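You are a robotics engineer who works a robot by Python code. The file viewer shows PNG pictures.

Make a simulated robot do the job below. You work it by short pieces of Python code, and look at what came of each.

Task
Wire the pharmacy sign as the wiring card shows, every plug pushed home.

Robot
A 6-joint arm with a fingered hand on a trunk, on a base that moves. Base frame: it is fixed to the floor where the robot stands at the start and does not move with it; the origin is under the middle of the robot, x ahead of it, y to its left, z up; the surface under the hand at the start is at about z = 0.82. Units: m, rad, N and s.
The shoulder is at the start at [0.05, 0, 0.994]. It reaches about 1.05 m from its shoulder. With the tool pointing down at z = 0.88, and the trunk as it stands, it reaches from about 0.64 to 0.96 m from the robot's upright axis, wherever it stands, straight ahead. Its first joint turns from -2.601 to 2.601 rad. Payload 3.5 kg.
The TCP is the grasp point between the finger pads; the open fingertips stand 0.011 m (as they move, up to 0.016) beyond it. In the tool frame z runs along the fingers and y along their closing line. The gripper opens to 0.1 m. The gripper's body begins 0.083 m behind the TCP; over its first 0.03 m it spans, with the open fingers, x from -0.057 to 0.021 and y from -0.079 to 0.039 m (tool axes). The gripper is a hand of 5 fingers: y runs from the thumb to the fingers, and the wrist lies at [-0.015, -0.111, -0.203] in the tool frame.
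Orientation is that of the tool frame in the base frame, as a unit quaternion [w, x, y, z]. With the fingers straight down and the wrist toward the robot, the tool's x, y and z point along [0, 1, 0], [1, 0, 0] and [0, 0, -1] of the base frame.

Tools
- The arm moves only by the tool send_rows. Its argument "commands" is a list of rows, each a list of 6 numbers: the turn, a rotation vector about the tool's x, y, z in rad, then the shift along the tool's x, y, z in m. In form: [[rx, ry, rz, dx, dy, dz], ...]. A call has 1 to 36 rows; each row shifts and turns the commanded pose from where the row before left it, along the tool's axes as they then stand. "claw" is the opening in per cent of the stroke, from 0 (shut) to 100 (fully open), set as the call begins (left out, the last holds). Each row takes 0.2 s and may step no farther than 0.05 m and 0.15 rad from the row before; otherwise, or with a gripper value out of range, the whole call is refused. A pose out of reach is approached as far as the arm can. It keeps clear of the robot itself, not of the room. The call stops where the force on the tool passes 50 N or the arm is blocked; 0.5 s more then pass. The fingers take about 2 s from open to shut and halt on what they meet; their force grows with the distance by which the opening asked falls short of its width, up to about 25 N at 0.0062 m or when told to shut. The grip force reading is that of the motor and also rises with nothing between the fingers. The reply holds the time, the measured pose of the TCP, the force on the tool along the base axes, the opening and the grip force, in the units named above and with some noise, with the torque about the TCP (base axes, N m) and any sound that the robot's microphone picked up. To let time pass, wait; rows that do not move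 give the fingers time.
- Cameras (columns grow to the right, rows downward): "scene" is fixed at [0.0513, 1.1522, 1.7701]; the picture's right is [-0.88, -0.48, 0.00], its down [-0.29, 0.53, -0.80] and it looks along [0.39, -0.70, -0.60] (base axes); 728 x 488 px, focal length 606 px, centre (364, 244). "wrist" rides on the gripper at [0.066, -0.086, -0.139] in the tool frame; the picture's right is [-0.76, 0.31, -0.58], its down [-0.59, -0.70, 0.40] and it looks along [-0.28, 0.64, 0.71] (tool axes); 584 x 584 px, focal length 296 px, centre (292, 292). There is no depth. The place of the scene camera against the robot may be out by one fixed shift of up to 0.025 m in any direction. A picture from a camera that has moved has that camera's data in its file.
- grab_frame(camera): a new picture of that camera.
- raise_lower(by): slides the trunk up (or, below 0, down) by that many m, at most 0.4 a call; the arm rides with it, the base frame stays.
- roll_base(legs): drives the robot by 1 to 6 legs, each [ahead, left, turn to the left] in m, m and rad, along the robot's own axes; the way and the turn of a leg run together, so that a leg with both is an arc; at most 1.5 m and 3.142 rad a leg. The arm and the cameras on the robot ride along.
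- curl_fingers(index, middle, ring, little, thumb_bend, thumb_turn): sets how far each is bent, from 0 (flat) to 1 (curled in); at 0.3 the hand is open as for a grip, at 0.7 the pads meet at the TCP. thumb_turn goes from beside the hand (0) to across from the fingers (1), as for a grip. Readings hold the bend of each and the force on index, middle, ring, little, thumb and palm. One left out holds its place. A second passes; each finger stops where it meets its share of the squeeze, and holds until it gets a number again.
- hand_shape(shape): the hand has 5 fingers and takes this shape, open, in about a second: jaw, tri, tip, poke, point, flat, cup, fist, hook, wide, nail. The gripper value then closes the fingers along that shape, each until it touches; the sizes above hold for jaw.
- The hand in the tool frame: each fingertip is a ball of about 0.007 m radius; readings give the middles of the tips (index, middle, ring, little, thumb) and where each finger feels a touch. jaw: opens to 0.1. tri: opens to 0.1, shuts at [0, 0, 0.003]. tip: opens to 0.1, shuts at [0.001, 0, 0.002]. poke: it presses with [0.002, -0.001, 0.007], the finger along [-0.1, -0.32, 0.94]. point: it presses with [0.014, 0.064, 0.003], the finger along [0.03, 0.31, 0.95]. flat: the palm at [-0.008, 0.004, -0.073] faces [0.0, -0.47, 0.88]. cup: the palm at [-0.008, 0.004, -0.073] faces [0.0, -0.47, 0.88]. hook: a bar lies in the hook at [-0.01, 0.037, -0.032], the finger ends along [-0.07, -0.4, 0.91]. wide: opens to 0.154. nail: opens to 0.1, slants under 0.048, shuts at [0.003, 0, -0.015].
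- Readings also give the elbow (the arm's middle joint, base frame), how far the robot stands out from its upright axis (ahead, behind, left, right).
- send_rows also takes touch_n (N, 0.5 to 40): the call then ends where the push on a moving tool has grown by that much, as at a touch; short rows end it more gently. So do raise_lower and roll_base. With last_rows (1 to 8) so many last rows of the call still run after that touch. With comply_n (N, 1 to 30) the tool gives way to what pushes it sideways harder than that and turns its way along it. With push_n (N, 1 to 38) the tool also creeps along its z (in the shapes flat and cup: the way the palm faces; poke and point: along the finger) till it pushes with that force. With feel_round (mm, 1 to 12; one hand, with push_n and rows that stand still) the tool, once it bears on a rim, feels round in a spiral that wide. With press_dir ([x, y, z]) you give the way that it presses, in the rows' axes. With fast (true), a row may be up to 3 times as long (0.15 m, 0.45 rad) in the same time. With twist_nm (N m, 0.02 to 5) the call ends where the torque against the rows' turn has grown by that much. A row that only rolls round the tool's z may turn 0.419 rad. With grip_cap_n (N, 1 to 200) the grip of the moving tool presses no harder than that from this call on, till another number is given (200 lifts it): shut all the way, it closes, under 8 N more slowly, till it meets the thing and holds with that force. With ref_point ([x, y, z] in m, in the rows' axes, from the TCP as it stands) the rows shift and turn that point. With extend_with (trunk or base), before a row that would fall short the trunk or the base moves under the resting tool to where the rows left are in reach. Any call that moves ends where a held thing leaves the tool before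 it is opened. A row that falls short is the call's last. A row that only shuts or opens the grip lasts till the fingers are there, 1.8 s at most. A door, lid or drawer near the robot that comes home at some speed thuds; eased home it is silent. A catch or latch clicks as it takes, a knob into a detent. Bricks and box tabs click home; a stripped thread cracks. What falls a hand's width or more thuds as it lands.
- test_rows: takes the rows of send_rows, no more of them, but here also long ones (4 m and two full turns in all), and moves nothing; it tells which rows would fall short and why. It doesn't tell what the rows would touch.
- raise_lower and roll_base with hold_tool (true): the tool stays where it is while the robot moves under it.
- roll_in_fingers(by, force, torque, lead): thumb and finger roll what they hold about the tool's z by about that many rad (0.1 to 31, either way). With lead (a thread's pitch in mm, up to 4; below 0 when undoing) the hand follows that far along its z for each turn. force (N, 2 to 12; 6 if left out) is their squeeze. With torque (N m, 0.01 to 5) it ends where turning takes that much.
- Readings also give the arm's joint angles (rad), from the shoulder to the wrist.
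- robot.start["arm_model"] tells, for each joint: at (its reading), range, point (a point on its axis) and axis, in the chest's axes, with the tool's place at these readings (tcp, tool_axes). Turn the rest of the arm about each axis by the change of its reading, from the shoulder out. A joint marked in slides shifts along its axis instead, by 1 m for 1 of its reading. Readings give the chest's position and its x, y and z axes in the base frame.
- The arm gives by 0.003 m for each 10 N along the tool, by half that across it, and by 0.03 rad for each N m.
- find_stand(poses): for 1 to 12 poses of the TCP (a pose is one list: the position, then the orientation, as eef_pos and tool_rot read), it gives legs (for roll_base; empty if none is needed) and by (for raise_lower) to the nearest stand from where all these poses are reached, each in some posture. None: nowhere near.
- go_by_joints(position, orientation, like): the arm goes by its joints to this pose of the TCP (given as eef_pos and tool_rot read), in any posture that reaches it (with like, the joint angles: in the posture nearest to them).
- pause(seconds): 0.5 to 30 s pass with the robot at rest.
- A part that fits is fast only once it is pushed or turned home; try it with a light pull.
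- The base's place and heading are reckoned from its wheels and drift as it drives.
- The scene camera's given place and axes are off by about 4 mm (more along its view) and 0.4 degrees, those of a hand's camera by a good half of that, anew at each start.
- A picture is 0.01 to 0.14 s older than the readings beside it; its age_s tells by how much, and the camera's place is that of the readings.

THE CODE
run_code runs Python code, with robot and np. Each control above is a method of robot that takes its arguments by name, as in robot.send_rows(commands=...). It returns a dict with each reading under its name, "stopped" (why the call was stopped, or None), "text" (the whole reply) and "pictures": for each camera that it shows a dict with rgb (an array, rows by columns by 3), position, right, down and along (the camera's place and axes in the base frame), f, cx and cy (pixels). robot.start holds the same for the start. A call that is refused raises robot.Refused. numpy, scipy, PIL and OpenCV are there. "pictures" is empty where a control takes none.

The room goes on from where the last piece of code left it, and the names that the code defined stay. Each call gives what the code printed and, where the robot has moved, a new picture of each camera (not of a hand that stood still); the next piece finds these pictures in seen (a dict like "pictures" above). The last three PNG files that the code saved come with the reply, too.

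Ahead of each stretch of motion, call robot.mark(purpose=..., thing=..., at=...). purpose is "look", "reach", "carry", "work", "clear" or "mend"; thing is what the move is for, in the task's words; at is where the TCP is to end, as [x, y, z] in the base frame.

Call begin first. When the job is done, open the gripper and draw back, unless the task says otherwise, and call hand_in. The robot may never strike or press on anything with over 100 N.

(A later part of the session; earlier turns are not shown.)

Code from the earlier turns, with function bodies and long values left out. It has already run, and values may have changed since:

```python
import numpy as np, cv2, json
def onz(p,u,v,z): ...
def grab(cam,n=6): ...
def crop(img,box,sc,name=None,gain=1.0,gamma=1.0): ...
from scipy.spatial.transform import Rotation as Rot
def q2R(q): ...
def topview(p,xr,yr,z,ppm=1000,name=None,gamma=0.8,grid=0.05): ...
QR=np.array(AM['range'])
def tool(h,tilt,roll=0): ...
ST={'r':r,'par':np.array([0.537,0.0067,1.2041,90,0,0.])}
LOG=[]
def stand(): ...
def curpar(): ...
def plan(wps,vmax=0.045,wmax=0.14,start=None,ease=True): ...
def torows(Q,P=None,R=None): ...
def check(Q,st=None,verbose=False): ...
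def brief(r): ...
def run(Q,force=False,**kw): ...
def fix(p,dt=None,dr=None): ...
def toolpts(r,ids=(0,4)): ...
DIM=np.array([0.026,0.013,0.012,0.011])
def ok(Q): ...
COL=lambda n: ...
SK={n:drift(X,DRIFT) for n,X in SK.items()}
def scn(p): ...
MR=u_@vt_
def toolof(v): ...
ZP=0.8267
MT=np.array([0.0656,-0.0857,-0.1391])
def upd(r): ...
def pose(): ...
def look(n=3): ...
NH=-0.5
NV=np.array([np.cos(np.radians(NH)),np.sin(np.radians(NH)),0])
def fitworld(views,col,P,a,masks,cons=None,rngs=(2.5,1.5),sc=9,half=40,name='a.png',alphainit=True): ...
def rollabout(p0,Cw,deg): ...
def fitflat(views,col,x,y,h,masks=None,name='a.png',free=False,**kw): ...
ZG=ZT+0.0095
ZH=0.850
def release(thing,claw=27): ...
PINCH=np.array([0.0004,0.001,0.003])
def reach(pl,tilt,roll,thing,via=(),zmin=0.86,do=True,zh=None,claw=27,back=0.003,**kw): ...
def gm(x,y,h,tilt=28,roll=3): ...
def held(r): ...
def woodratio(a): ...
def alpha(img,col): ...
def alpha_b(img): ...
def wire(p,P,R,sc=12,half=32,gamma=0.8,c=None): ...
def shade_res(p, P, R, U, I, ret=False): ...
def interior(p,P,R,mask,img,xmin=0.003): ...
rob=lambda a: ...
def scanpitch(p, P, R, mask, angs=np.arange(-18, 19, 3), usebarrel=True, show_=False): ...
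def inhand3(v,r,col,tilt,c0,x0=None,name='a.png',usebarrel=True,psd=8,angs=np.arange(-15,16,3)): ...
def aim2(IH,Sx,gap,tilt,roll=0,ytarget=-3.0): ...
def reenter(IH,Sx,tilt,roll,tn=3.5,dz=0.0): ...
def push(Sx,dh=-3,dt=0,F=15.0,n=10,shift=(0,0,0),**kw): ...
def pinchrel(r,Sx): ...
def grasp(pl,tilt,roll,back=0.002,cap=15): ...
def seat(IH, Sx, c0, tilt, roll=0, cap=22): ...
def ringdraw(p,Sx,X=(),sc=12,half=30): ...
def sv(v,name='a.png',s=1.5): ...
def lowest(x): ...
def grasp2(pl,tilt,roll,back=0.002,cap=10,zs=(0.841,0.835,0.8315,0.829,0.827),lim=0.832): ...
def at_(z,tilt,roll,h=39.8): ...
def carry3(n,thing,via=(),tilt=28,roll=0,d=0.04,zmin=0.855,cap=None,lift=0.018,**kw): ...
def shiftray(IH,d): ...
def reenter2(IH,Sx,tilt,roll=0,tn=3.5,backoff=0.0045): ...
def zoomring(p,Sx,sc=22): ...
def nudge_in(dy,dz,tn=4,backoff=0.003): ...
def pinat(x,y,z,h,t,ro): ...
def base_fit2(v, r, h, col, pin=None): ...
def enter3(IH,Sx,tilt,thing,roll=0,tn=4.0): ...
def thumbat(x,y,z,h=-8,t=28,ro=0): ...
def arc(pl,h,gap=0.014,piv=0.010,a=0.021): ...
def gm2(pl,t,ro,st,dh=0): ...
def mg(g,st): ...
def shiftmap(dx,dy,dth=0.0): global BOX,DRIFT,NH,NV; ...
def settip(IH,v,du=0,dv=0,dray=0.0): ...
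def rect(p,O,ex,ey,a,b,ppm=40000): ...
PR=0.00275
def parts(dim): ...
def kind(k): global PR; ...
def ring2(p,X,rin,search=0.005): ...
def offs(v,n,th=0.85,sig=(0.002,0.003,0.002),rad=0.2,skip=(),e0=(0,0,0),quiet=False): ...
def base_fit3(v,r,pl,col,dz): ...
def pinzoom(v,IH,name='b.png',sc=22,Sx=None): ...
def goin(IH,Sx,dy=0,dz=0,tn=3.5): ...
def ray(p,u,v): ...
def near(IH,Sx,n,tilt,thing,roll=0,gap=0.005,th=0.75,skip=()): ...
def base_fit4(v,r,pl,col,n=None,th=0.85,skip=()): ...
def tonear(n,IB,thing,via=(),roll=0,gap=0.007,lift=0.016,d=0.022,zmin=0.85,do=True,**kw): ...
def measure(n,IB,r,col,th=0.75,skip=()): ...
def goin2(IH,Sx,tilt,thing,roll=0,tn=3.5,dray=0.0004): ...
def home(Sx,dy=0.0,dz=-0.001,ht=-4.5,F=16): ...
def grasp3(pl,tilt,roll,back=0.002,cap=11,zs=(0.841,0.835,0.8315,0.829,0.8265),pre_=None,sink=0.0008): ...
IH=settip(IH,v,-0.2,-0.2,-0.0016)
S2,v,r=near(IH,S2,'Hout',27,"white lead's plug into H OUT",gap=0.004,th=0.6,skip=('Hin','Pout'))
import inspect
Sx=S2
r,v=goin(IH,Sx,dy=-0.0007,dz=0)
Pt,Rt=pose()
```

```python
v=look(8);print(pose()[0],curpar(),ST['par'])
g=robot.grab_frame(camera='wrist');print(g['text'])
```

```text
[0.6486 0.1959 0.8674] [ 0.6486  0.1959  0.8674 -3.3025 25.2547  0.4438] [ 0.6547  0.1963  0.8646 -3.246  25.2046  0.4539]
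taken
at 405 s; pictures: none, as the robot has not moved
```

```python
r=upd(robot.pause(seconds=0.5));print(r['text']);v=look(8);print(pose()[0],curpar(),v['spread']);print(MR,MT)
```

```text
clock: 405.8
eef_pos: [0.6494, 0.1971, 0.865]
tool_rot: [0.003, 0.975, -0.028, 0.22]
ft_force: [-0.2, 0.8, 0.1]
mean force: [-0.75, 0.39, -0.35]
torque: [-0.01, -0.01, 0.01]
finger_gap: 0.0057
grasp_force: 5.1
shape: tip
bend: [0.66, 1.0, 1.0, 1.0, 0.69, 1.0]
finger forces: [5.0, 0.0, 0.0, 0.0, 5.3, 0.0]
fingertips: [[0.0004, 0.0105, 0.0031], [-0.0075, -0.0149, -0.0488], [-0.0222, -0.0193, -0.0554], [-0.0336, -0.0169, -0.062], [0.001, -0.0098, 0.003]]
touch: [[0.0006, 0.0074, 0.0037], -, -, -, [0.0006, -0.0042, 0.0022]]
joint angles: [0.349, 1.302, 0.0, 0.152, -0.691, -0.826, 1.778]
elbow: [0.4653, 0.3463, 1.0695]
trunk travel left (down, up): [-0.707, 0.003]
robot x, y, heading: [-0.0669, 0.5245, -0.004]
stands out: [0.735, 0.337, 0.31, 0.364]
chest position: [-0.0662, 0.5248, 1.2119]
chest axes: [[1.0, -0.0075, -0.0008], [0.0075, 1.0, -0.0001], [0.0008, 0.0001, 1.0]]
[0.6486 0.1959 0.8674] [ 0.6486  0.1959  0.8674 -3.3073 25.2565  0.4433] [0. 0. 0.]
[[-0.7577 -0.5885 -0.2821]
 [ 0.307  -0.7029  0.6416]
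 [-0.5759  0.3995  0.7132]] [ 0.0656 -0.0857 -0.1391]
at 406 s; pictures: scene, wrist
```

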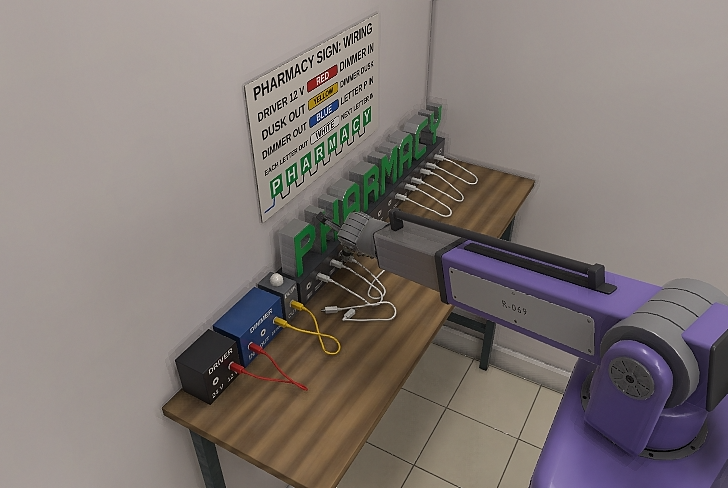

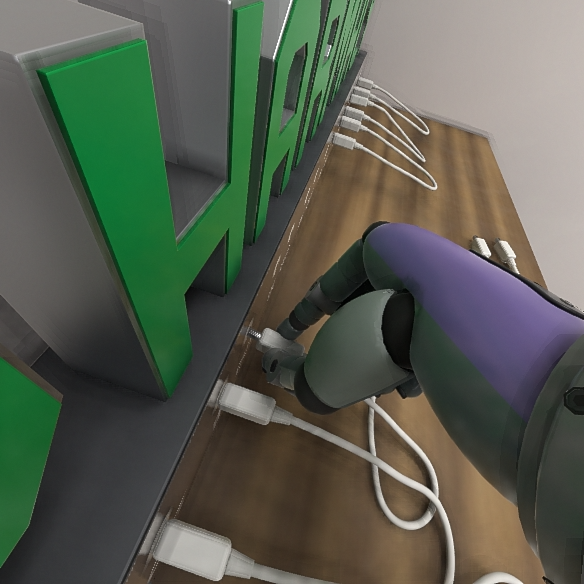

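```python
R=q2R(r['tool_rot']);print(R.T@(v['position']-np.array(r['eef_pos'])));print(v['position'],v['right'],v['down'],v['along'])
print(R.T@np.stack([v['right'],v['down'],v['along']],1))
print(seen['wrist']['position'],seen['wrist']['right'])
for l in LOG[-6:]: print(l['clock'],l['eef_pos'],l['tool_rot'],l['ft_force'])
```

```text
[ 0.0666 -0.0843 -0.1415]
[0.6535 0.2803 1.0219] [-0.9472 -0.2543  0.1952] [-0.3204  0.7273 -0.607 ] [ 0.0124 -0.6375 -0.7704]
[[-0.7567 -0.5882 -0.2855]
 [ 0.3056 -0.7043  0.6408]
 [-0.5779  0.3976  0.7127]]
[0.6535 0.2803 1.0219] [-0.9472 -0.2543  0.1952]
389.7 [0.5694, 0.3431, 1.13] [-0.122, 0.819, 0.524, 0.199] [0.2, 0.6, 0.0]
395.0 [0.6096, 0.2336, 1.164] [-0.031, 0.964, 0.126, 0.232] [0.5, -0.8, 0.1]
402.9 [0.6265, 0.1969, 0.868] [0.011, 0.974, -0.038, 0.223] [0.5, -0.1, -0.5]
403.8 [0.6438, 0.1974, 0.8647] [0.004, 0.975, -0.029, 0.219] [1.1, 0.1, 0.0]
405.3 [0.6495, 0.1971, 0.8649] [0.003, 0.975, -0.028, 0.22] [-0.3, -0.1, -0.7]
405.8 [0.6494, 0.1971, 0.865] [0.003, 0.975, -0.028, 0.22] [-0.2, 0.8, 0.1]
at 406 s; pictures: none, as the robot has not moved
```

```python
E=np.array([l['eef_pos'] for l in LOG])
for k,x in list(globals().items()):
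    if isinstance(x,dict) and 'position' in x and 'rgb' in x and x['rgb'].shape[0]==584 and 'along' in x:
        P,Rr=toolof(x);i=np.argmin(np.linalg.norm(E-P,axis=1));print(k,LOG[i]['clock'],np.round(P,4),np.round((P-E[i])*1000,1),np.round(Rot.from_matrix(q2R(LOG[i]['tool_rot']).T@Rr).as_rotvec()*1000,1))
```

```text
v 405.8 [0.6486 0.1959 0.8674] [-0.8 -1.2  2.4] [ 0.4 -2.8  2.1]
w0 26.0 [0.5373 0.0062 1.2041] [ 17.5  -8.3 -24.8] [  58.8 -240.9 -486.2]
w0a 26.0 [0.5364 0.0058 1.2045] [ 16.6  -8.7 -24.4] [  59.9 -239.5 -484.6]
VB 315.0 [0.6293 0.2611 0.8327] [ 0.6 -1.2  0.6] [-0.2 -2.4  0.5]
VR 50.4 [0.6505 0.5985 0.895 ] [ 1.1  0.7 -0.8] [ 0.8 -1.7 -0.8]
vg 385.0 [0.4713 0.4166 0.8321] [ 0.1 -0.7 -0.3] [ 0.1 -0.6  2. ]
VL 153.0 [0.5786 0.4212 1.1392] [-1.1  0.5 -0.1] [-1.5 -2.4 -0.2]
va 119.7 [0.4343 0.6133 0.8328] [ 0.5 -0.   1.7] [-1.2 -1.2  1.3]
p_ 114.7 [0.4614 0.5969 0.8316] [ 0.6  0.3 -0.2] [1.4 1.2 2.5]
VR2 153.0 [0.5786 0.4212 1.1392] [-1.1  0.5 -0.1] [-1.5 -2.4 -0.2]
VF 175.3 [ 0.5642 -0.1422  0.8531] [-0.7  0.1  0.8] [ 2.4 -2.1  2.1]
VG 195.2 [ 0.4904 -0.1365  0.8518] [-1.1 -0.9  0. ] [-0.6  0.8  3.3]
vB 219.6 [ 0.6449 -0.1604  0.8677] [ 0.3 -0.1  0.9] [1.3 1.6 2.9]
VM 242.1 [ 0.5665 -0.0983  0.8442] [-0.4 -0.4 -0.3] [-0.5 -2.  -0.2]
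vold 263.6 [0.5877 0.4984 0.8318] [ 1.6 -0.8  0. ] [-0.5 -2.8  0.5]
VP 276.1 [0.6043 0.5395 0.8517] [ 2.1 -0.9 -1.8] [ 1.8 -3.7  0.7]
VY 295.6 [0.5963 0.2281 0.8522] [ 1.  -1.2 -0.9] [-1.2 -2.9  1.6]
v2 352.9 [0.6512 0.2949 0.8707] [ 1.1  0.7 -1. ] [ 1.2 -0.6  3.6]
vpre 375.3 [0.4858 0.3854 0.9133] [ 0.6  0.8 -0.9] [ 0.6 -4.   2.7]
at 406 s; pictures: none, as the robot has not moved
```

```python
print(DIM,PR,NV,NH)
v=look(12);S2=SK['Hout']+offs(v,'Hout',th=0.75,e0=Sx-SK['Hout'],rad=0.13,skip=('Hin','Pout'));Pt,Rt=pose();print(S2,'tip-socket',np.round((Pt+Rt@IH['tip']-S2)*1000,1))
pinzoom(v,IH,Sx=S2)
```

```text
[0.0278 0.012  0.012  0.0094] 0.00275 [ 1.     -0.0087  0.    ] -0.5
no rings
[0.6733 0.1929 0.8641] tip-socket [ 2.4 -1.6  3.1]
at 406 s; pictures: b.png
```

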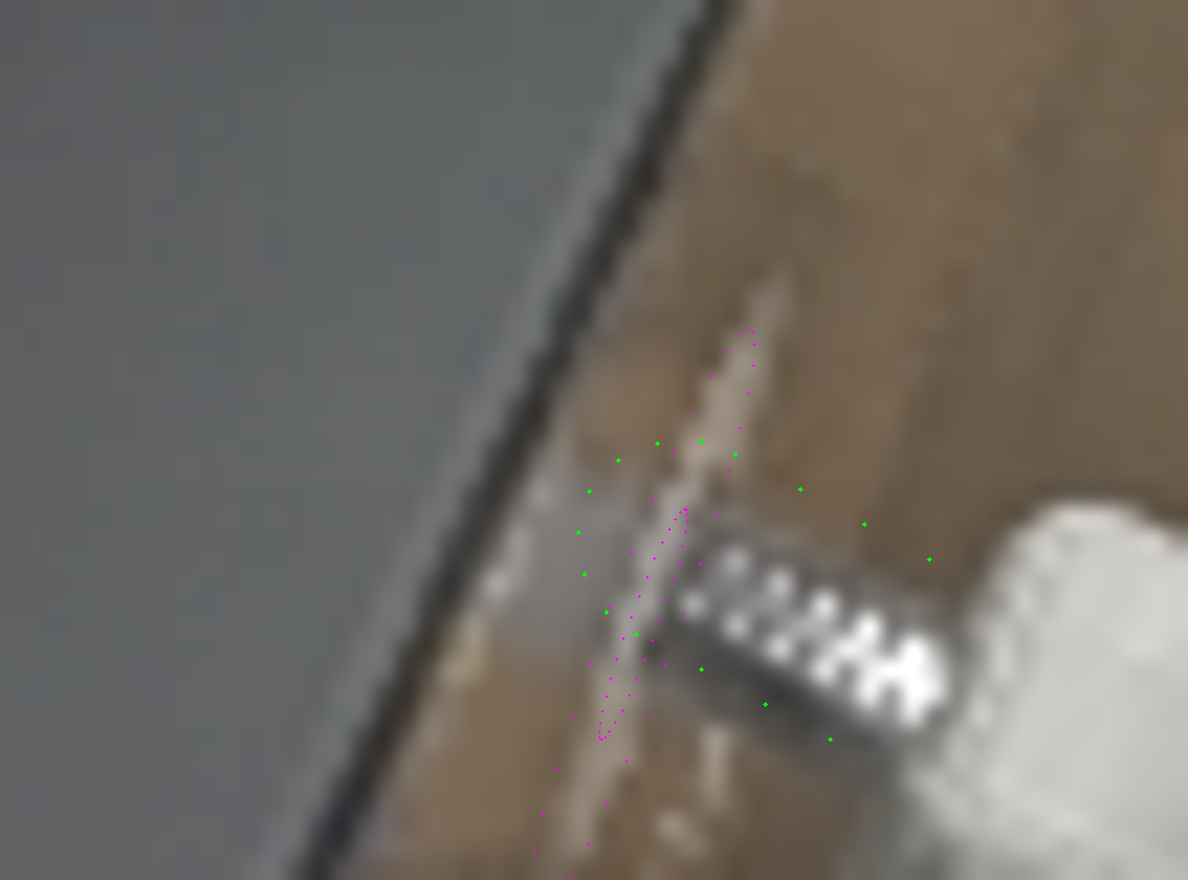

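```python
r,v,m=home(Sx,dz=0.0045);print(r.get('heard'))
```

```text
rows 10 margin 0.644 joint 1 row 0 clear (0.014, 'letters', 12) row 0 max joint step 0.01
t 408.1 stop: None | pose [0.66   0.1968 0.8701] [-4.6 25.3  0.1] F [-11.5, -1.6, -1.4] gap 0.0074 grip 21.4 ff 20.8 19.5 {'mean force': [-10.02, -0.68, -0.75], 'heard': 'snap'}
pinch-socket mm [-11.    3.    4.1]
[[0.0011, 0.0088, 0.0038], None, None, None, [0.0004, -0.0029, 0.0023]] [0.0007, 0.012, 0.0034] [-0.0012, -0.0067, 0.0017]
snap
at 408 s; pictures: scene, wrist, a.png
```

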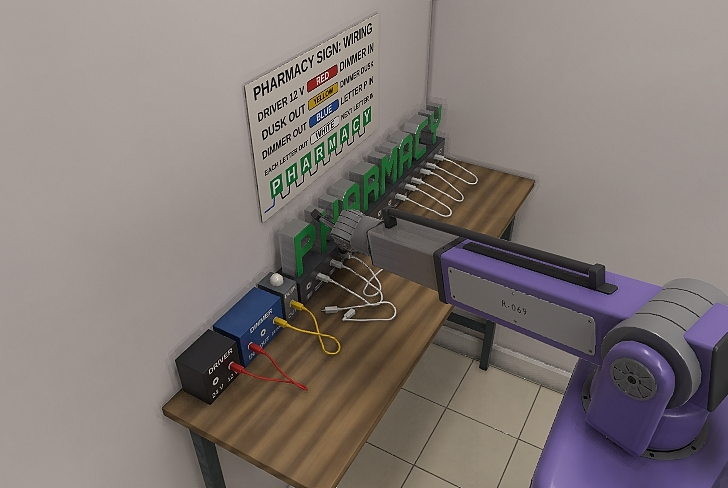

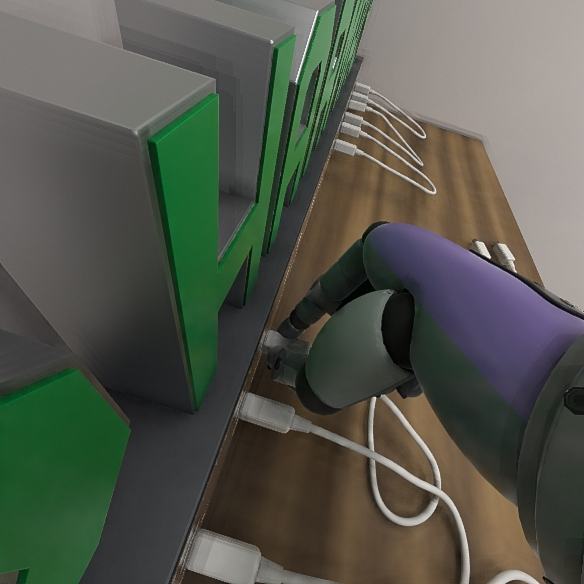

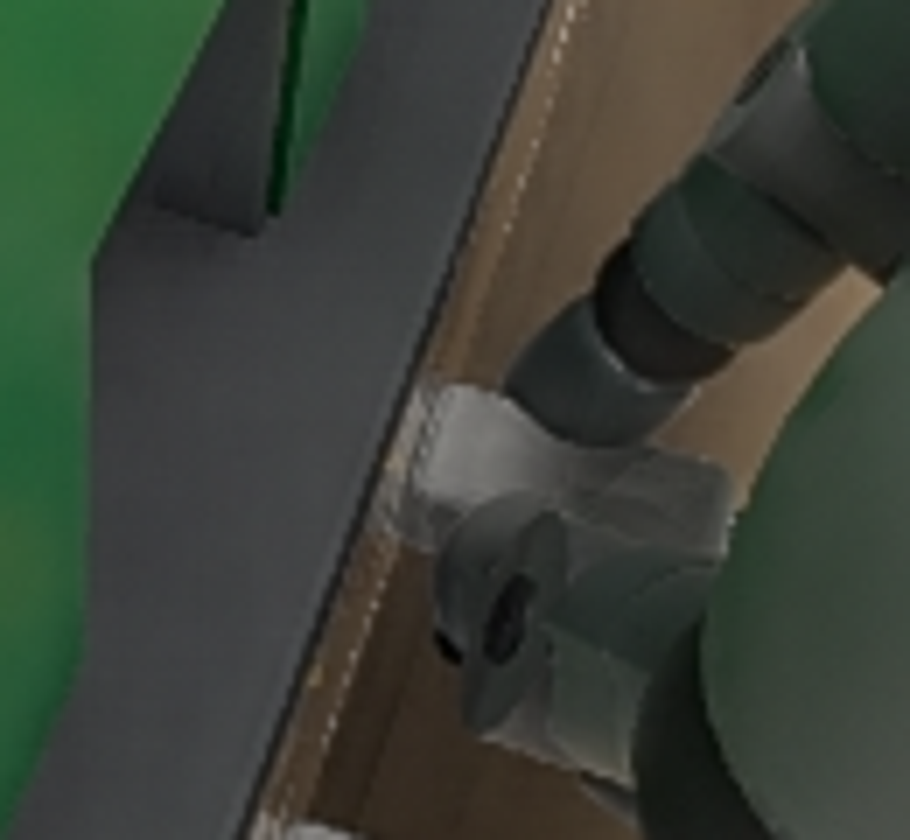

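```python
r=release("white plug in H OUT",claw=27);v=look(6);sv(v,'a.png')
s=scn(grab('scene',6));crop(s['rgb'],(290,190,450,340),6,name='b.png')
```

```text
t 411.4 stop: None | pose [0.6532 0.1985 0.8939] [-4.5 25.6  0.3] F [-0.3, -0.9, 0.2] gap 0.0263 grip 0.3 ff 0.0 0.0 {}
at 411 s; pictures: scene, wrist, a.png, b.png
```

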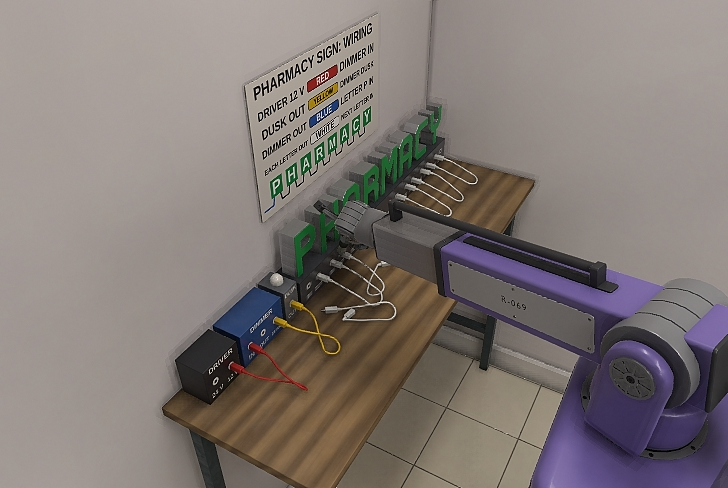

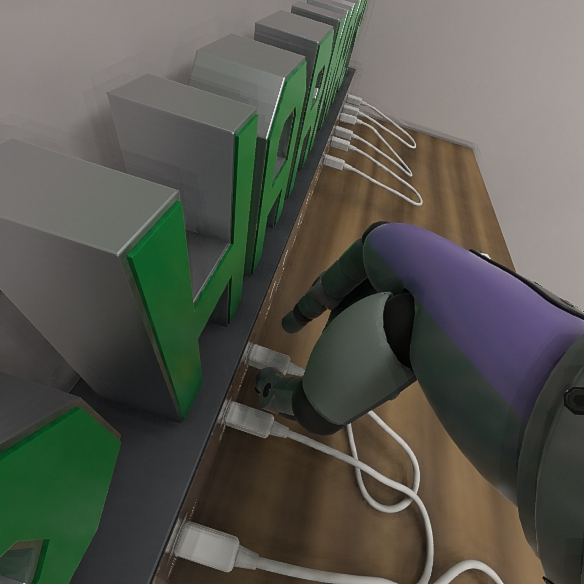

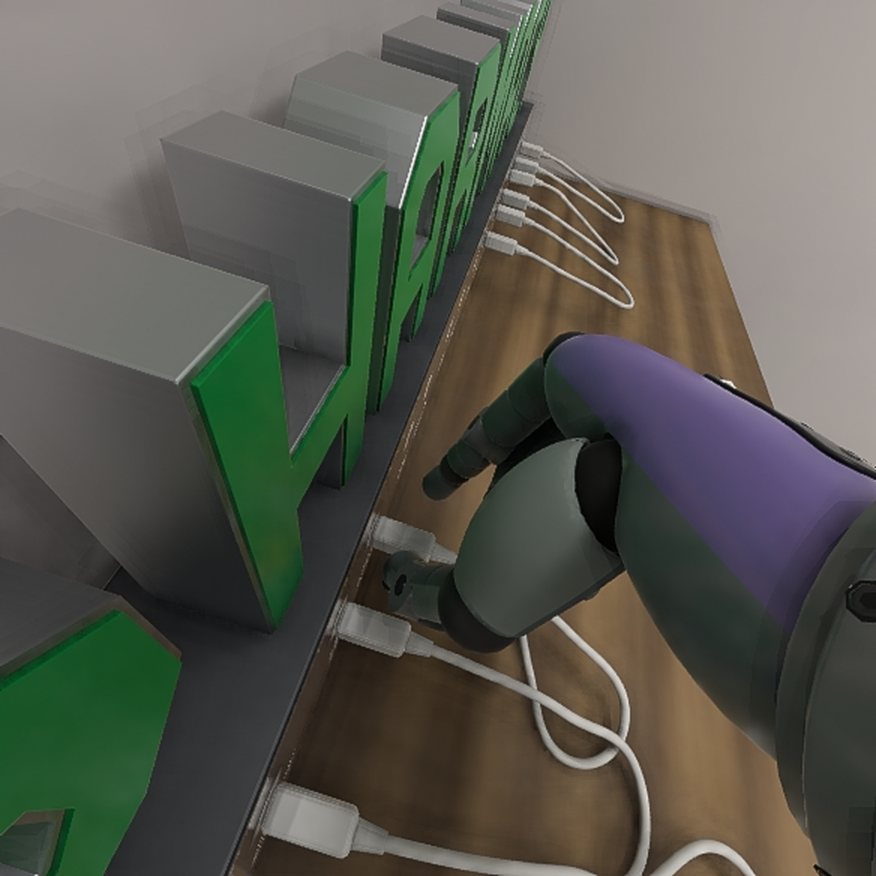

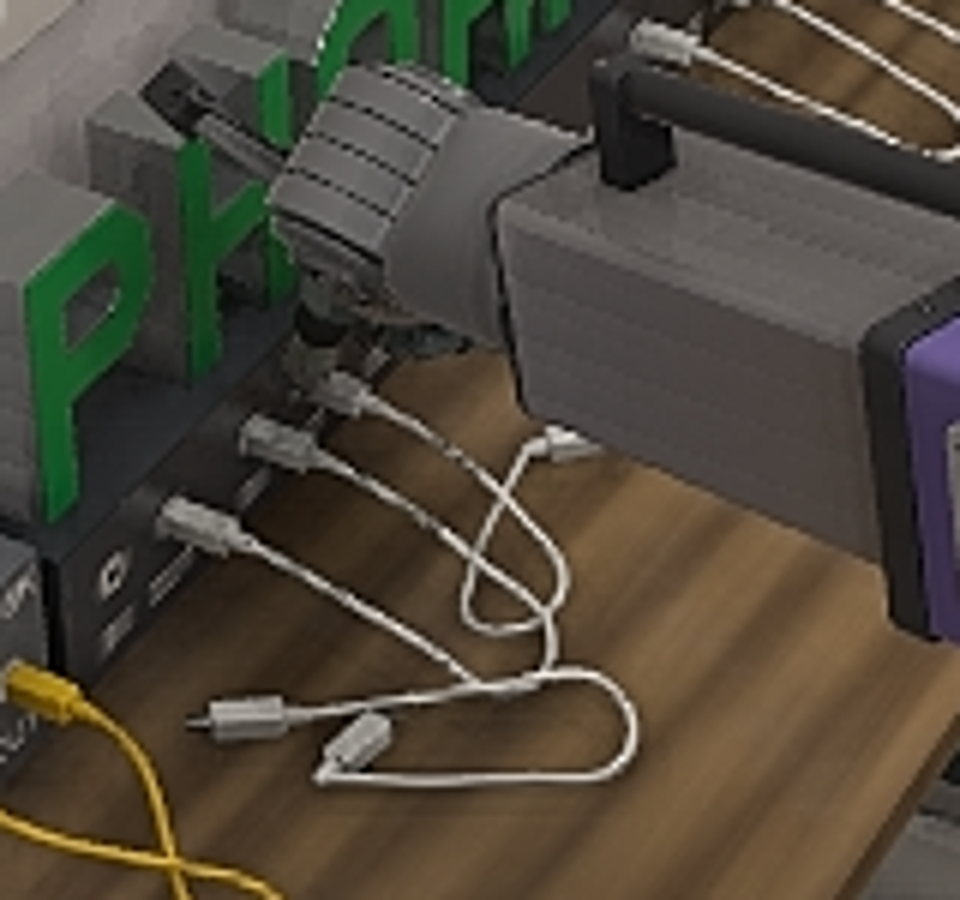

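```python
s=scn(grab('scene',16));topview(s,(0.40,0.70),(0.03,0.42),ZP,3000,'a.png')
for q in [(535,447),(552,442),(605,432)]: print(onz(s,290+q[0]/6,190+q[1]/6,ZP))
```

```text
[0.5932 0.1454 0.8267]
[0.5886 0.1391 0.8267]
[0.5726 0.1228 0.8267]
at 411 s; pictures: a.png
```

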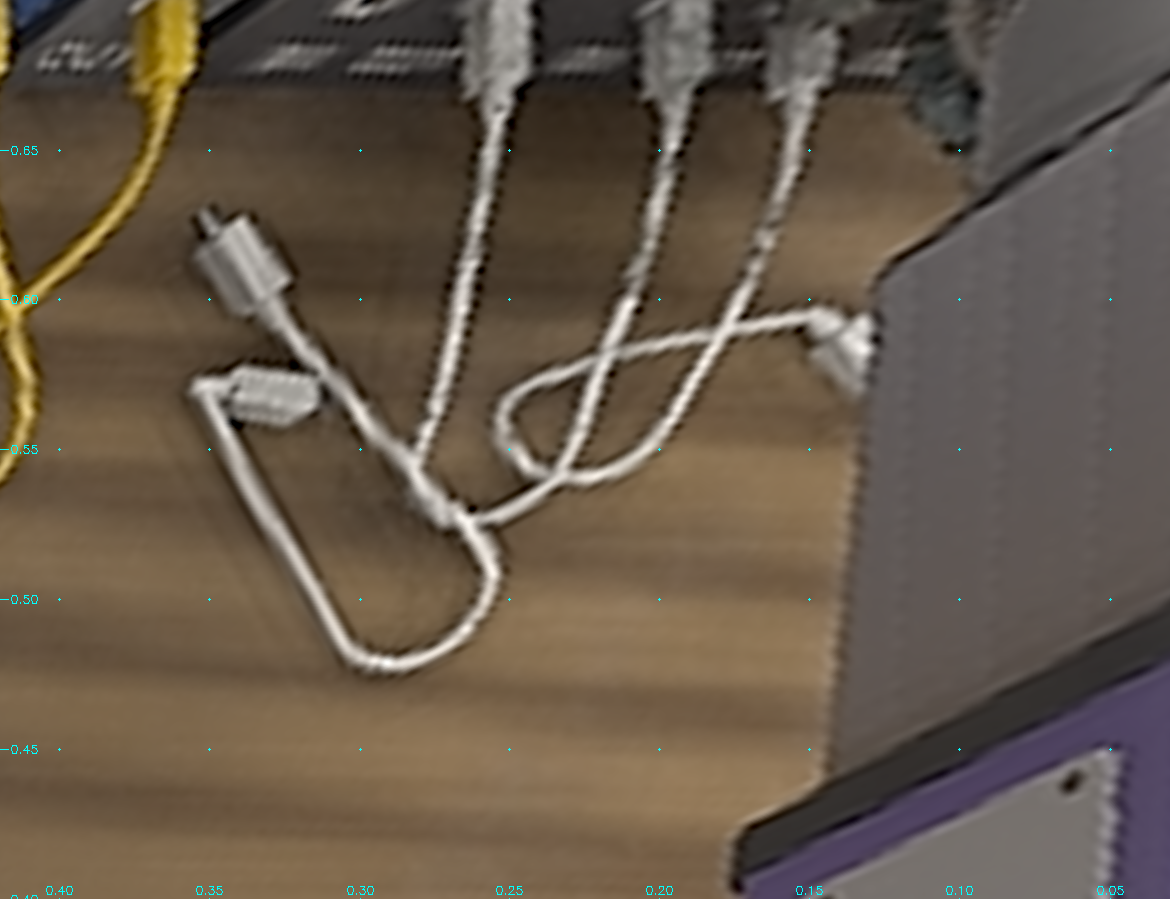

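```python
print(QR,stand())
for tilt in (28,15,0,-15,-28):
    print('tilt',tilt,[ (h,gm(0.579,0.128,h,tilt,2)) for h in (-130,-110,-90,50,90,110,130,150,170)])
```

```text
[[-2.5656  2.5656]
 [ 0.6632  2.4085]
 [ 0.      0.    ]
 [ 0.      0.3316]
 [-2.8623  2.8623]
 [-2.0071  2.0071]
 [-3.002   3.002 ]] (-0.0659, 0.5248, np.float64(-0.0074998593797459025), 1.2114)
tilt 28 [(-130, '-0.26 -0.23/3 c-0.052'), (-110, '-0.08 -0.07/6 c-0.052'), (-90, ' 0.05  0.06/6 c-0.052'), (50, ' 0.58  0.61/1 c0.017'), (90, ' 0.39  0.41/3 c0.017'), (110, ' 0.10  0.10/2 c0.017'), (130, '-0.16 -0.17/2 c0.017'), (150, '-0.27 -0.30/2 c0.007'), (170, '-0.37 -0.35/3 c-0.038')]
tilt 15 [(-130, '-0.19 -0.17/3 c-0.031'), (-110, '-0.09 -0.08/6 c-0.031'), (-90, ' 0.09  0.11/3 c-0.031'), (50, ' 0.61  0.64/1 c0.026'), (90, ' 0.56  0.58/3 c0.026'), (110, ' 0.25  0.24/2 c0.026'), (130, ' 0.02 -0.00/2 c0.026'), (150, '-0.04 -0.07/2 c0.022'), (170, '-0.16 -0.14/3 c0.007')]
tilt 0 [(-130, '-0.14 -0.12/3 c-0.017'), (-110, '-0.10 -0.08/3 c-0.020'), (-90, '-0.01  0.01/3 c-0.020'), (50, ' 0.63  0.66/1 c0.030'), (90, ' 0.65  0.67/1 c0.030'), (110, ' 0.45  0.43/2 c0.030'), (130, ' 0.31  0.28/2 c0.030'), (150, ' 0.23  0.25/3 c0.030'), (170, ' 0.07  0.09/3 c0.030')]
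tilt -15 [(-130, '-0.13 -0.13/6 c0.004'), (-110, '-0.16 -0.14/3 c-0.017'), (-90, '-0.15 -0.13/3 c-0.023'), (50, ' 0.63  0.66/1 c0.027'), (90, ' 0.63  0.66/1 c0.027'), (110, ' 0.63  0.65/2 c0.027'), (130, ' 0.65  0.62/2 c0.027'), (150, ' 0.48  0.50/3 c0.027'), (170, ' 0.29  0.32/3 c0.027')]
tilt -28 [(-130, '-0.13 -0.11/3 c0.023'), (-110, '-0.24 -0.22/3 c-0.015'), (-90, '-0.28 -0.26/3 c-0.037'), (50, ' 0.61  0.64/1 c0.023'), (90, ' 0.59  0.63/1 c0.023'), (110, ' 0.60  0.63/1 c0.023'), (130, ' 0.61  0.64/1 c0.023'), (150, ' 0.62  0.65/1 c0.023'), (170, ' 0.46  0.48/3 c0.023')]
at 411 s; pictures: none, as the robot has not moved
```

```python
print(ZH,ZG,ZP,PINCH)
pl=np.array([0.579,0.129,48.])
Q=reach(pl,-5,2,'',via=[[0.612,0.158,0.892,22,10,1]],do=False,back=0);check(Q);print(np.round(Q,3))
r=reach(pl,-5,2,"white lead's second plug (for A IN)",via=[[0.612,0.158,0.892,22,10,1]],back=0)
v=look(8);pf=fitflat([fix(v)],'white' if 'white' in COL else 'w',0.579,0.129,-132) if 'COL' in globals() else None;sv(v,'b.png')
```

```text
0.85 0.8301999999999999 0.8267 [0.0004 0.001  0.003 ]
rows 10 margin 0.604 joint 3 row 2 clear (0.0421, 'base', 2) row 0 max joint step 0.23
[[ 0.63   0.191  0.894 -0.434 23.097  0.359]
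 [ 0.61   0.18   0.894  6.331 19.181  0.528]
 [ 0.6    0.17   0.893 13.076 15.254  0.718]
 [ 0.595  0.161  0.892 19.81  11.33   0.924]
 [ 0.591  0.153  0.89  26.535  7.417  1.147]
 [ 0.587  0.145  0.885 33.253  3.519  1.392]
 [ 0.583  0.137  0.878 39.962 -0.363  1.658]
 [ 0.58   0.132  0.871 45.322 -3.457  1.883]
 [ 0.578  0.129  0.867 48.    -5.     2.   ]
 [ 0.578  0.129  0.853 48.    -5.     2.   ]]
rows 10 margin 0.604 joint 3 row 2 clear (0.0421, 'base', 2) row 0 max joint step 0.23
rows 10 margin 0.604 joint 3 row 2 clear (0.0421, 'base', 2) row 0 max joint step 0.23
t 413.7 stop: None | pose [0.5785 0.1277 0.8526] [48.3 -5.   1.8] F [0.4, -0.4, 0.0] gap 0.0263 grip 0.0 ff 0.1 0.0 {}
Traceback (most recent call last):
  File "code215", line 5, in <module>
    v=look(8);pf=fitflat([fix(v)],'white' if 'white' in COL else 'w',0.579,0.129,-132) if 'COL' in globals() else None;sv(v,'b.png')
                                             ^^^^^^^^^^^^^^
TypeError: argument of type 'function' is not iterable
at 414 s; pictures: scene, wrist
```

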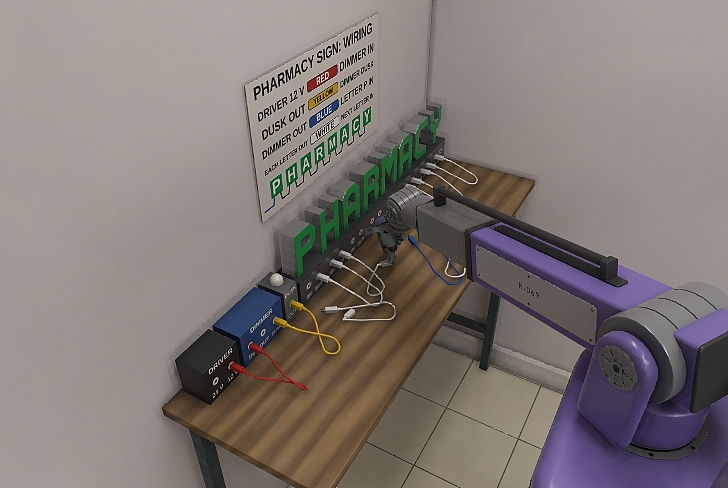

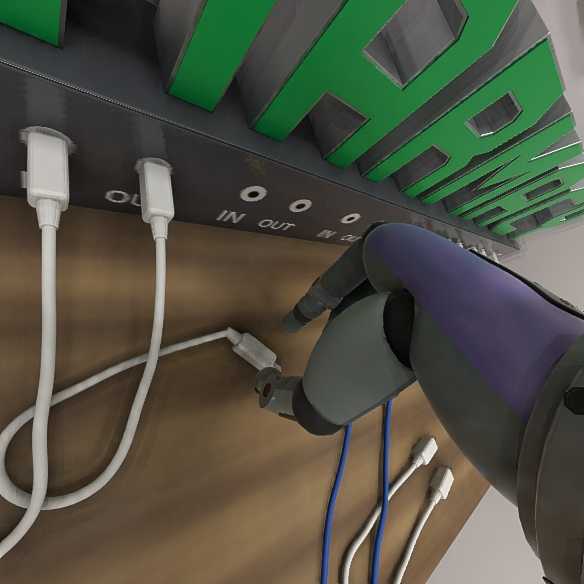

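```python
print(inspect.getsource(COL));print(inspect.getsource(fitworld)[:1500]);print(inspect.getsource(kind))
pf=fitflat([fix(v)],'w',0.579,0.129,-132);print(offs(v,'Ain',skip=('Hout','Hin')))
```

```text
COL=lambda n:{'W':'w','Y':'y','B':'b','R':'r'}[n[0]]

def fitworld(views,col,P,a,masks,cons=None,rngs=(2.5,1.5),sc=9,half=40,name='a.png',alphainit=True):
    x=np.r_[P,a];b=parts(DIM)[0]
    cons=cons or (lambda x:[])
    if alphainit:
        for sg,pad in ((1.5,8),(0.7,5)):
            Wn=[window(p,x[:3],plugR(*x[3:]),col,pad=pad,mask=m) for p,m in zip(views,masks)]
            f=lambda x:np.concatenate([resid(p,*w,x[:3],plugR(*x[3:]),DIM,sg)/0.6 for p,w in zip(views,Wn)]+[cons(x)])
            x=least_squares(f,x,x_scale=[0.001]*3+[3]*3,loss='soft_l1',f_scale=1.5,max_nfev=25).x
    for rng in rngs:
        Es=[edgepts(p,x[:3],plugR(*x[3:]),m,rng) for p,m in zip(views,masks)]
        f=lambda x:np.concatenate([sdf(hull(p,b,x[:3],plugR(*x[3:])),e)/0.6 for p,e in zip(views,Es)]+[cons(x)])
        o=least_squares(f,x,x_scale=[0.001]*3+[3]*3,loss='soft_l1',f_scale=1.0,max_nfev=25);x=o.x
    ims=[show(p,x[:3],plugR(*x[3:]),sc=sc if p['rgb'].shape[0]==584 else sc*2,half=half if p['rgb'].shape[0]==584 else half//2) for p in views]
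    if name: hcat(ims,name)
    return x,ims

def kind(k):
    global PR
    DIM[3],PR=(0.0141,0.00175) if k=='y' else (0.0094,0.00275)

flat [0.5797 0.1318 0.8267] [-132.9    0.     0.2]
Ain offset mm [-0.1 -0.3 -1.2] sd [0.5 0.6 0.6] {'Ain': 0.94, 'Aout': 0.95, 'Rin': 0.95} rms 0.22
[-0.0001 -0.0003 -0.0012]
at 414 s; pictures: a.png
```

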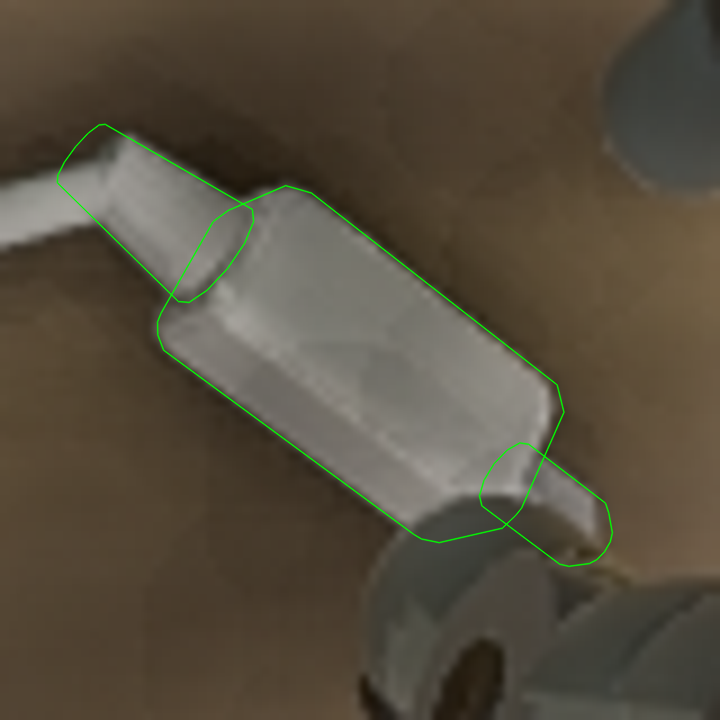

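```python
pl=np.array([pf[0],pf[1],pf[2]+180])
r,vg=grasp3(pl,-5,2,back=0.0,cap=11);v=look(4);crop(v['rgb'],(205,275,335,395),7,name='a.png',gamma=0.8)
```

```text
rows 5 margin 0.628 joint 1 row 4 clear (0.0257, 'table', 2) row 4 max joint step 0.01
t 415.8 stop: stopped in row 5: the force on the tool changed by as much as was asked; the commanded pose now lies on the row's line, as far along as the tool got | pose [0.5795 0.1326 0.8323] [47.4 -5.   1.8] F [0.2, -0.5, -0.4] gap 0.0263 grip 0.0 ff 0.0 0.0 {}
tips [0.828  0.8304]
t 416.9 stop: None | pose [0.5775 0.1338 0.8335] [47.4 -4.9  2. ] F [-1.5, 1.0, 3.2] gap 0.0181 grip 0.0 ff 0.0 3.5 {}
[None, None, None, None, [0.0038, -0.0152, 0.0131]] [-0.0003, 0.0238, 0.0042] [-0.0001, -0.0132, 0.0024]
at 418 s; pictures: scene, wrist, a.png
```

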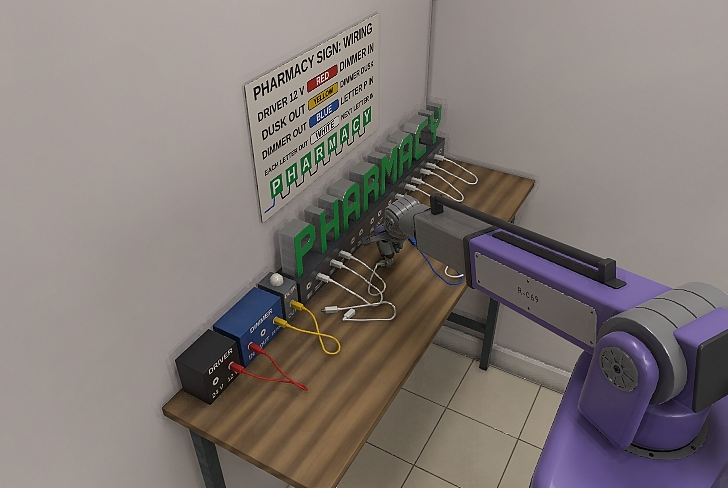

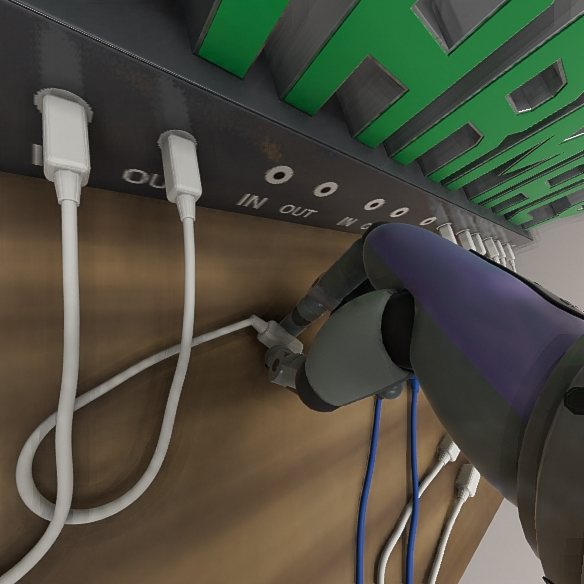

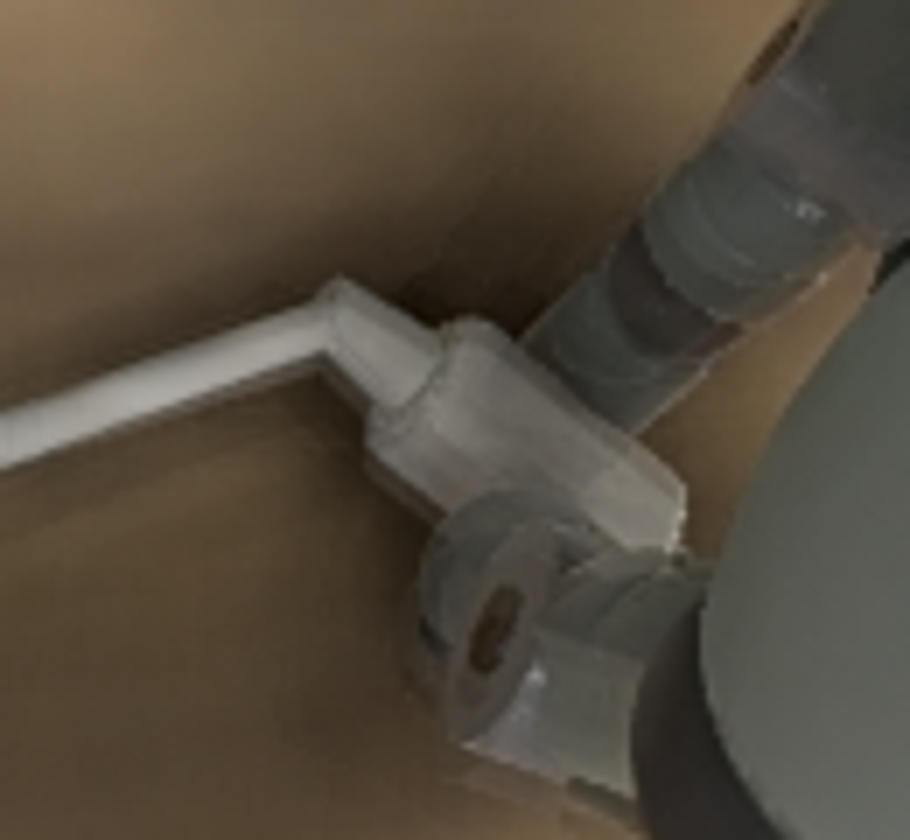

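```python
r=upd(robot.pause(seconds=0.5));brief(r);print(r['touch'],r['fingertips'][0],r['fingertips'][4],toolpts(r))
v=look(4);crop(v['rgb'],(205,275,335,395),7,name='a.png',gamma=0.8)
```

```text
t 418.5 stop: None | pose [0.581  0.1326 0.8326] [47.4 -4.9  2. ] F [-0.3, 0.2, 2.3] gap 0.0153 grip 11.0 ff 9.0 10.9 {'mean force': [-0.33, -0.1, 1.78]}
[[0.0014, 0.0109, 0.0034], None, None, None, [0.0008, -0.0021, 0.004]] [0.0011, 0.0153, 0.0027] [0.0012, -0.0069, 0.0025] [[0.5928 0.123  0.8293]
 [0.5765 0.1381 0.8303]]
at 418 s; pictures: scene, wrist, a.png
```

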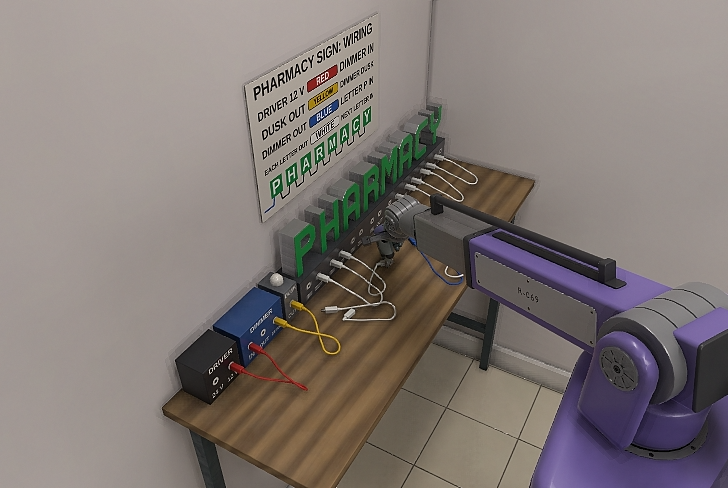

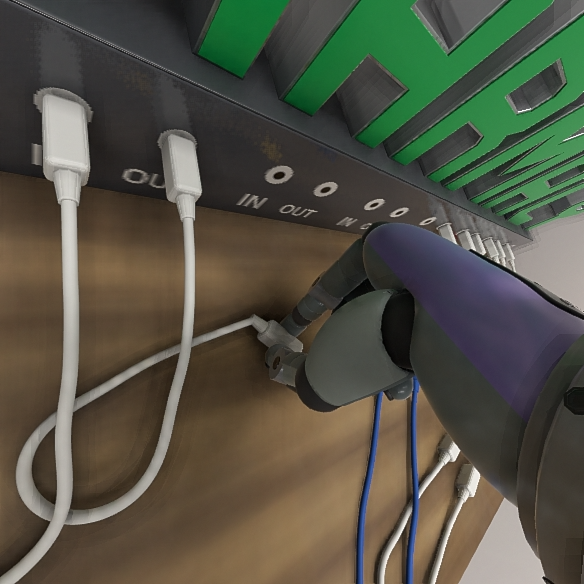

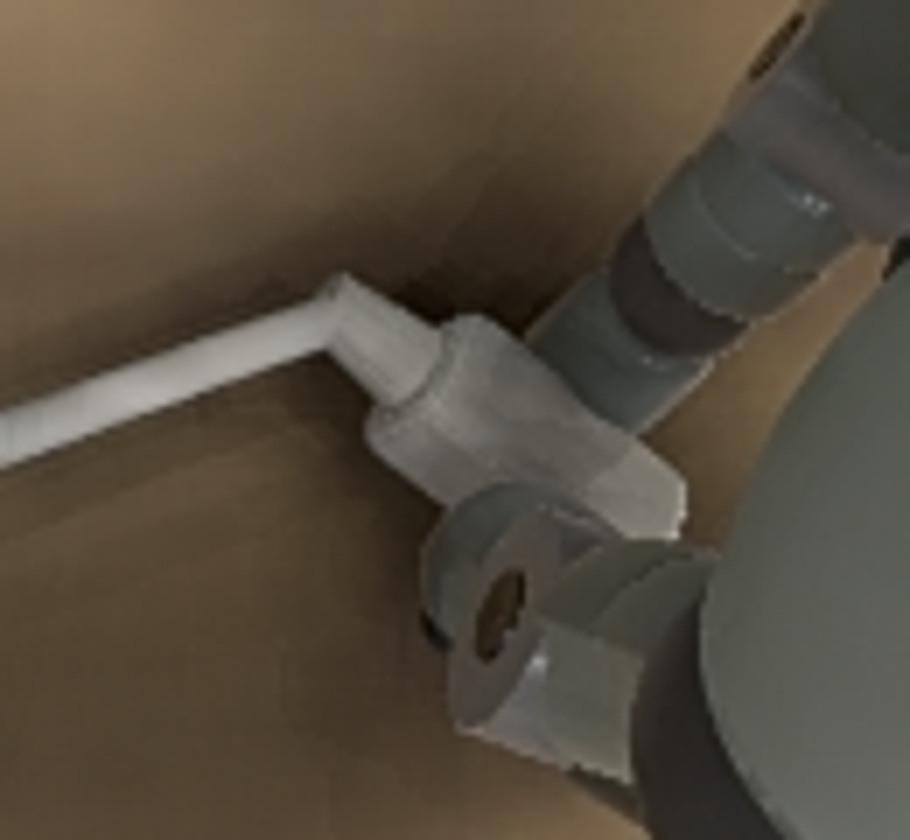

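```python
p=curpar();z0=p[2]
R1=tool(150,-5,2);off=R1@np.array([0.001,0.004,0.0]);g=np.r_[0.596-off[0],0.118-off[1],z0+0.0008,150,-5,2]
a=p.copy();a[2]+=0.005;b=g.copy();b[2]+=0.006;m=(a+b)/2;m[2]+=0.002
Q=np.vstack([a,plan([m,b],start=a),g])
robot.mark(purpose="carry",thing="white plug, turned to face the sign",at=[float(k) for k in g[:3]])
if check(Q) and ok(Q): r=run(Q)
print(r['touch']);v=look(4);crop(v['rgb'],(205,275,335,395),7,name='a.png',gamma=0.8)
```

```text
rows 16 margin 0.227 joint 3 row 15 clear (0.0204, 'base', 6) row 14 max joint step 0.25
rows 16 margin 0.227 joint 3 row 15 clear (0.0204, 'base', 6) row 14 max joint step 0.25
t 422.2 stop: None | pose [0.5966 0.113  0.8333] [149.5  -5.    2. ] F [0.0, -0.4, -0.5] gap 0.0144 grip 11.5 ff 9.5 9.5 {}
[[-0.0005, 0.0123, 0.0028], None, None, None, [-0.0006, -0.0005, 0.002]]
at 422 s; pictures: scene, wrist, a.png
```

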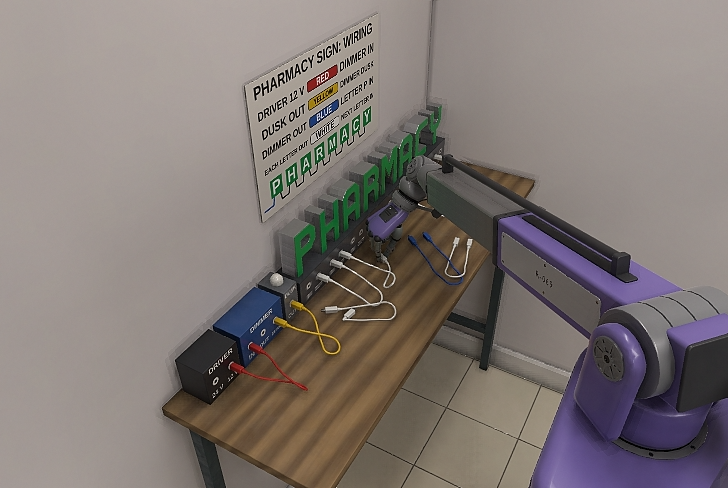

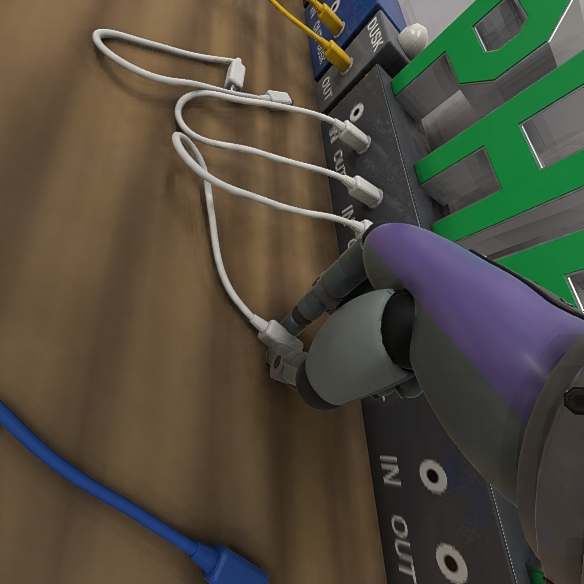

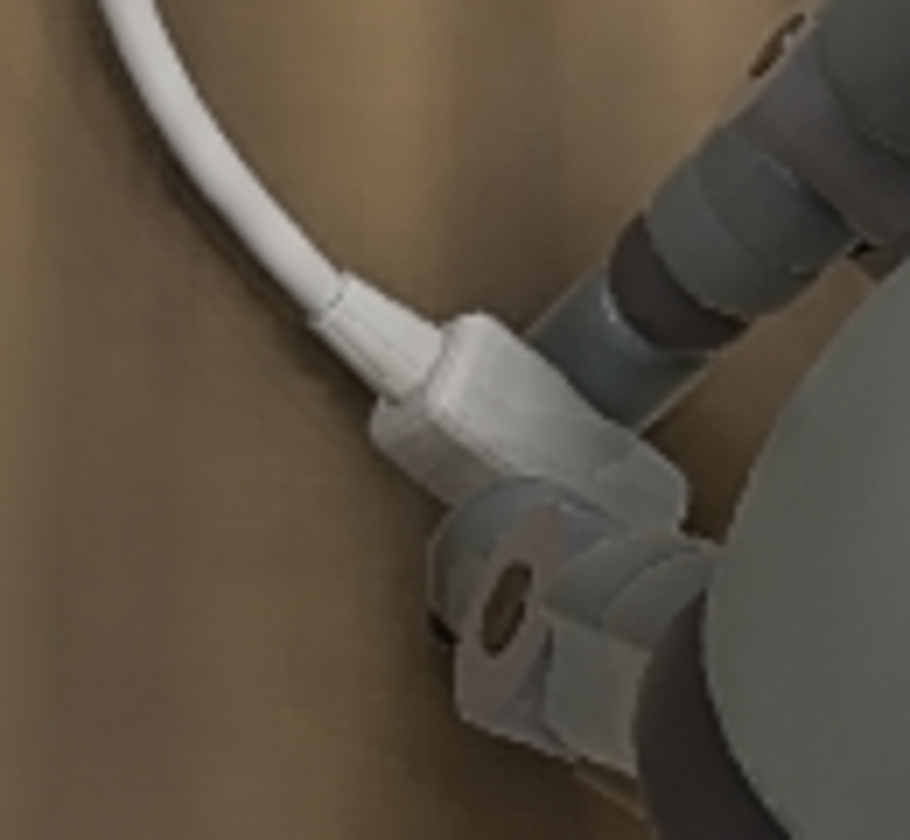

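```python
p=curpar();a=p.copy();a[2]+=0.008;b=p.copy();b[2]+=0.024;b[3]-=3
robot.mark(purpose="clear",thing="white plug on the table",at=[float(k) for k in b[:3]])
rows=torows(np.array([p,a,b]));rows[0]=[0.0]*6
r=upd(robot.send_rows(commands=rows,claw=27));ST['par']=b;brief(r)
v=look(8);pf=fitflat([fix(v)],'w',0.596,0.118,-30)
s=scn(grab('scene',12));topview(s,(0.38,0.70),(-0.12,0.42),ZP,2200,'b.png')
```

```text
t 424.2 stop: None | pose [0.597  0.1111 0.855 ] [146.9  -5.1   1.8] F [1.0, 0.2, 0.7] gap 0.0264 grip 0.1 ff 0.1 0.1 {}
flat [0.5979 0.1221 0.8266] [-80.9   0.    0.2]
at 424 s; pictures: scene, wrist, a.png, b.png
```

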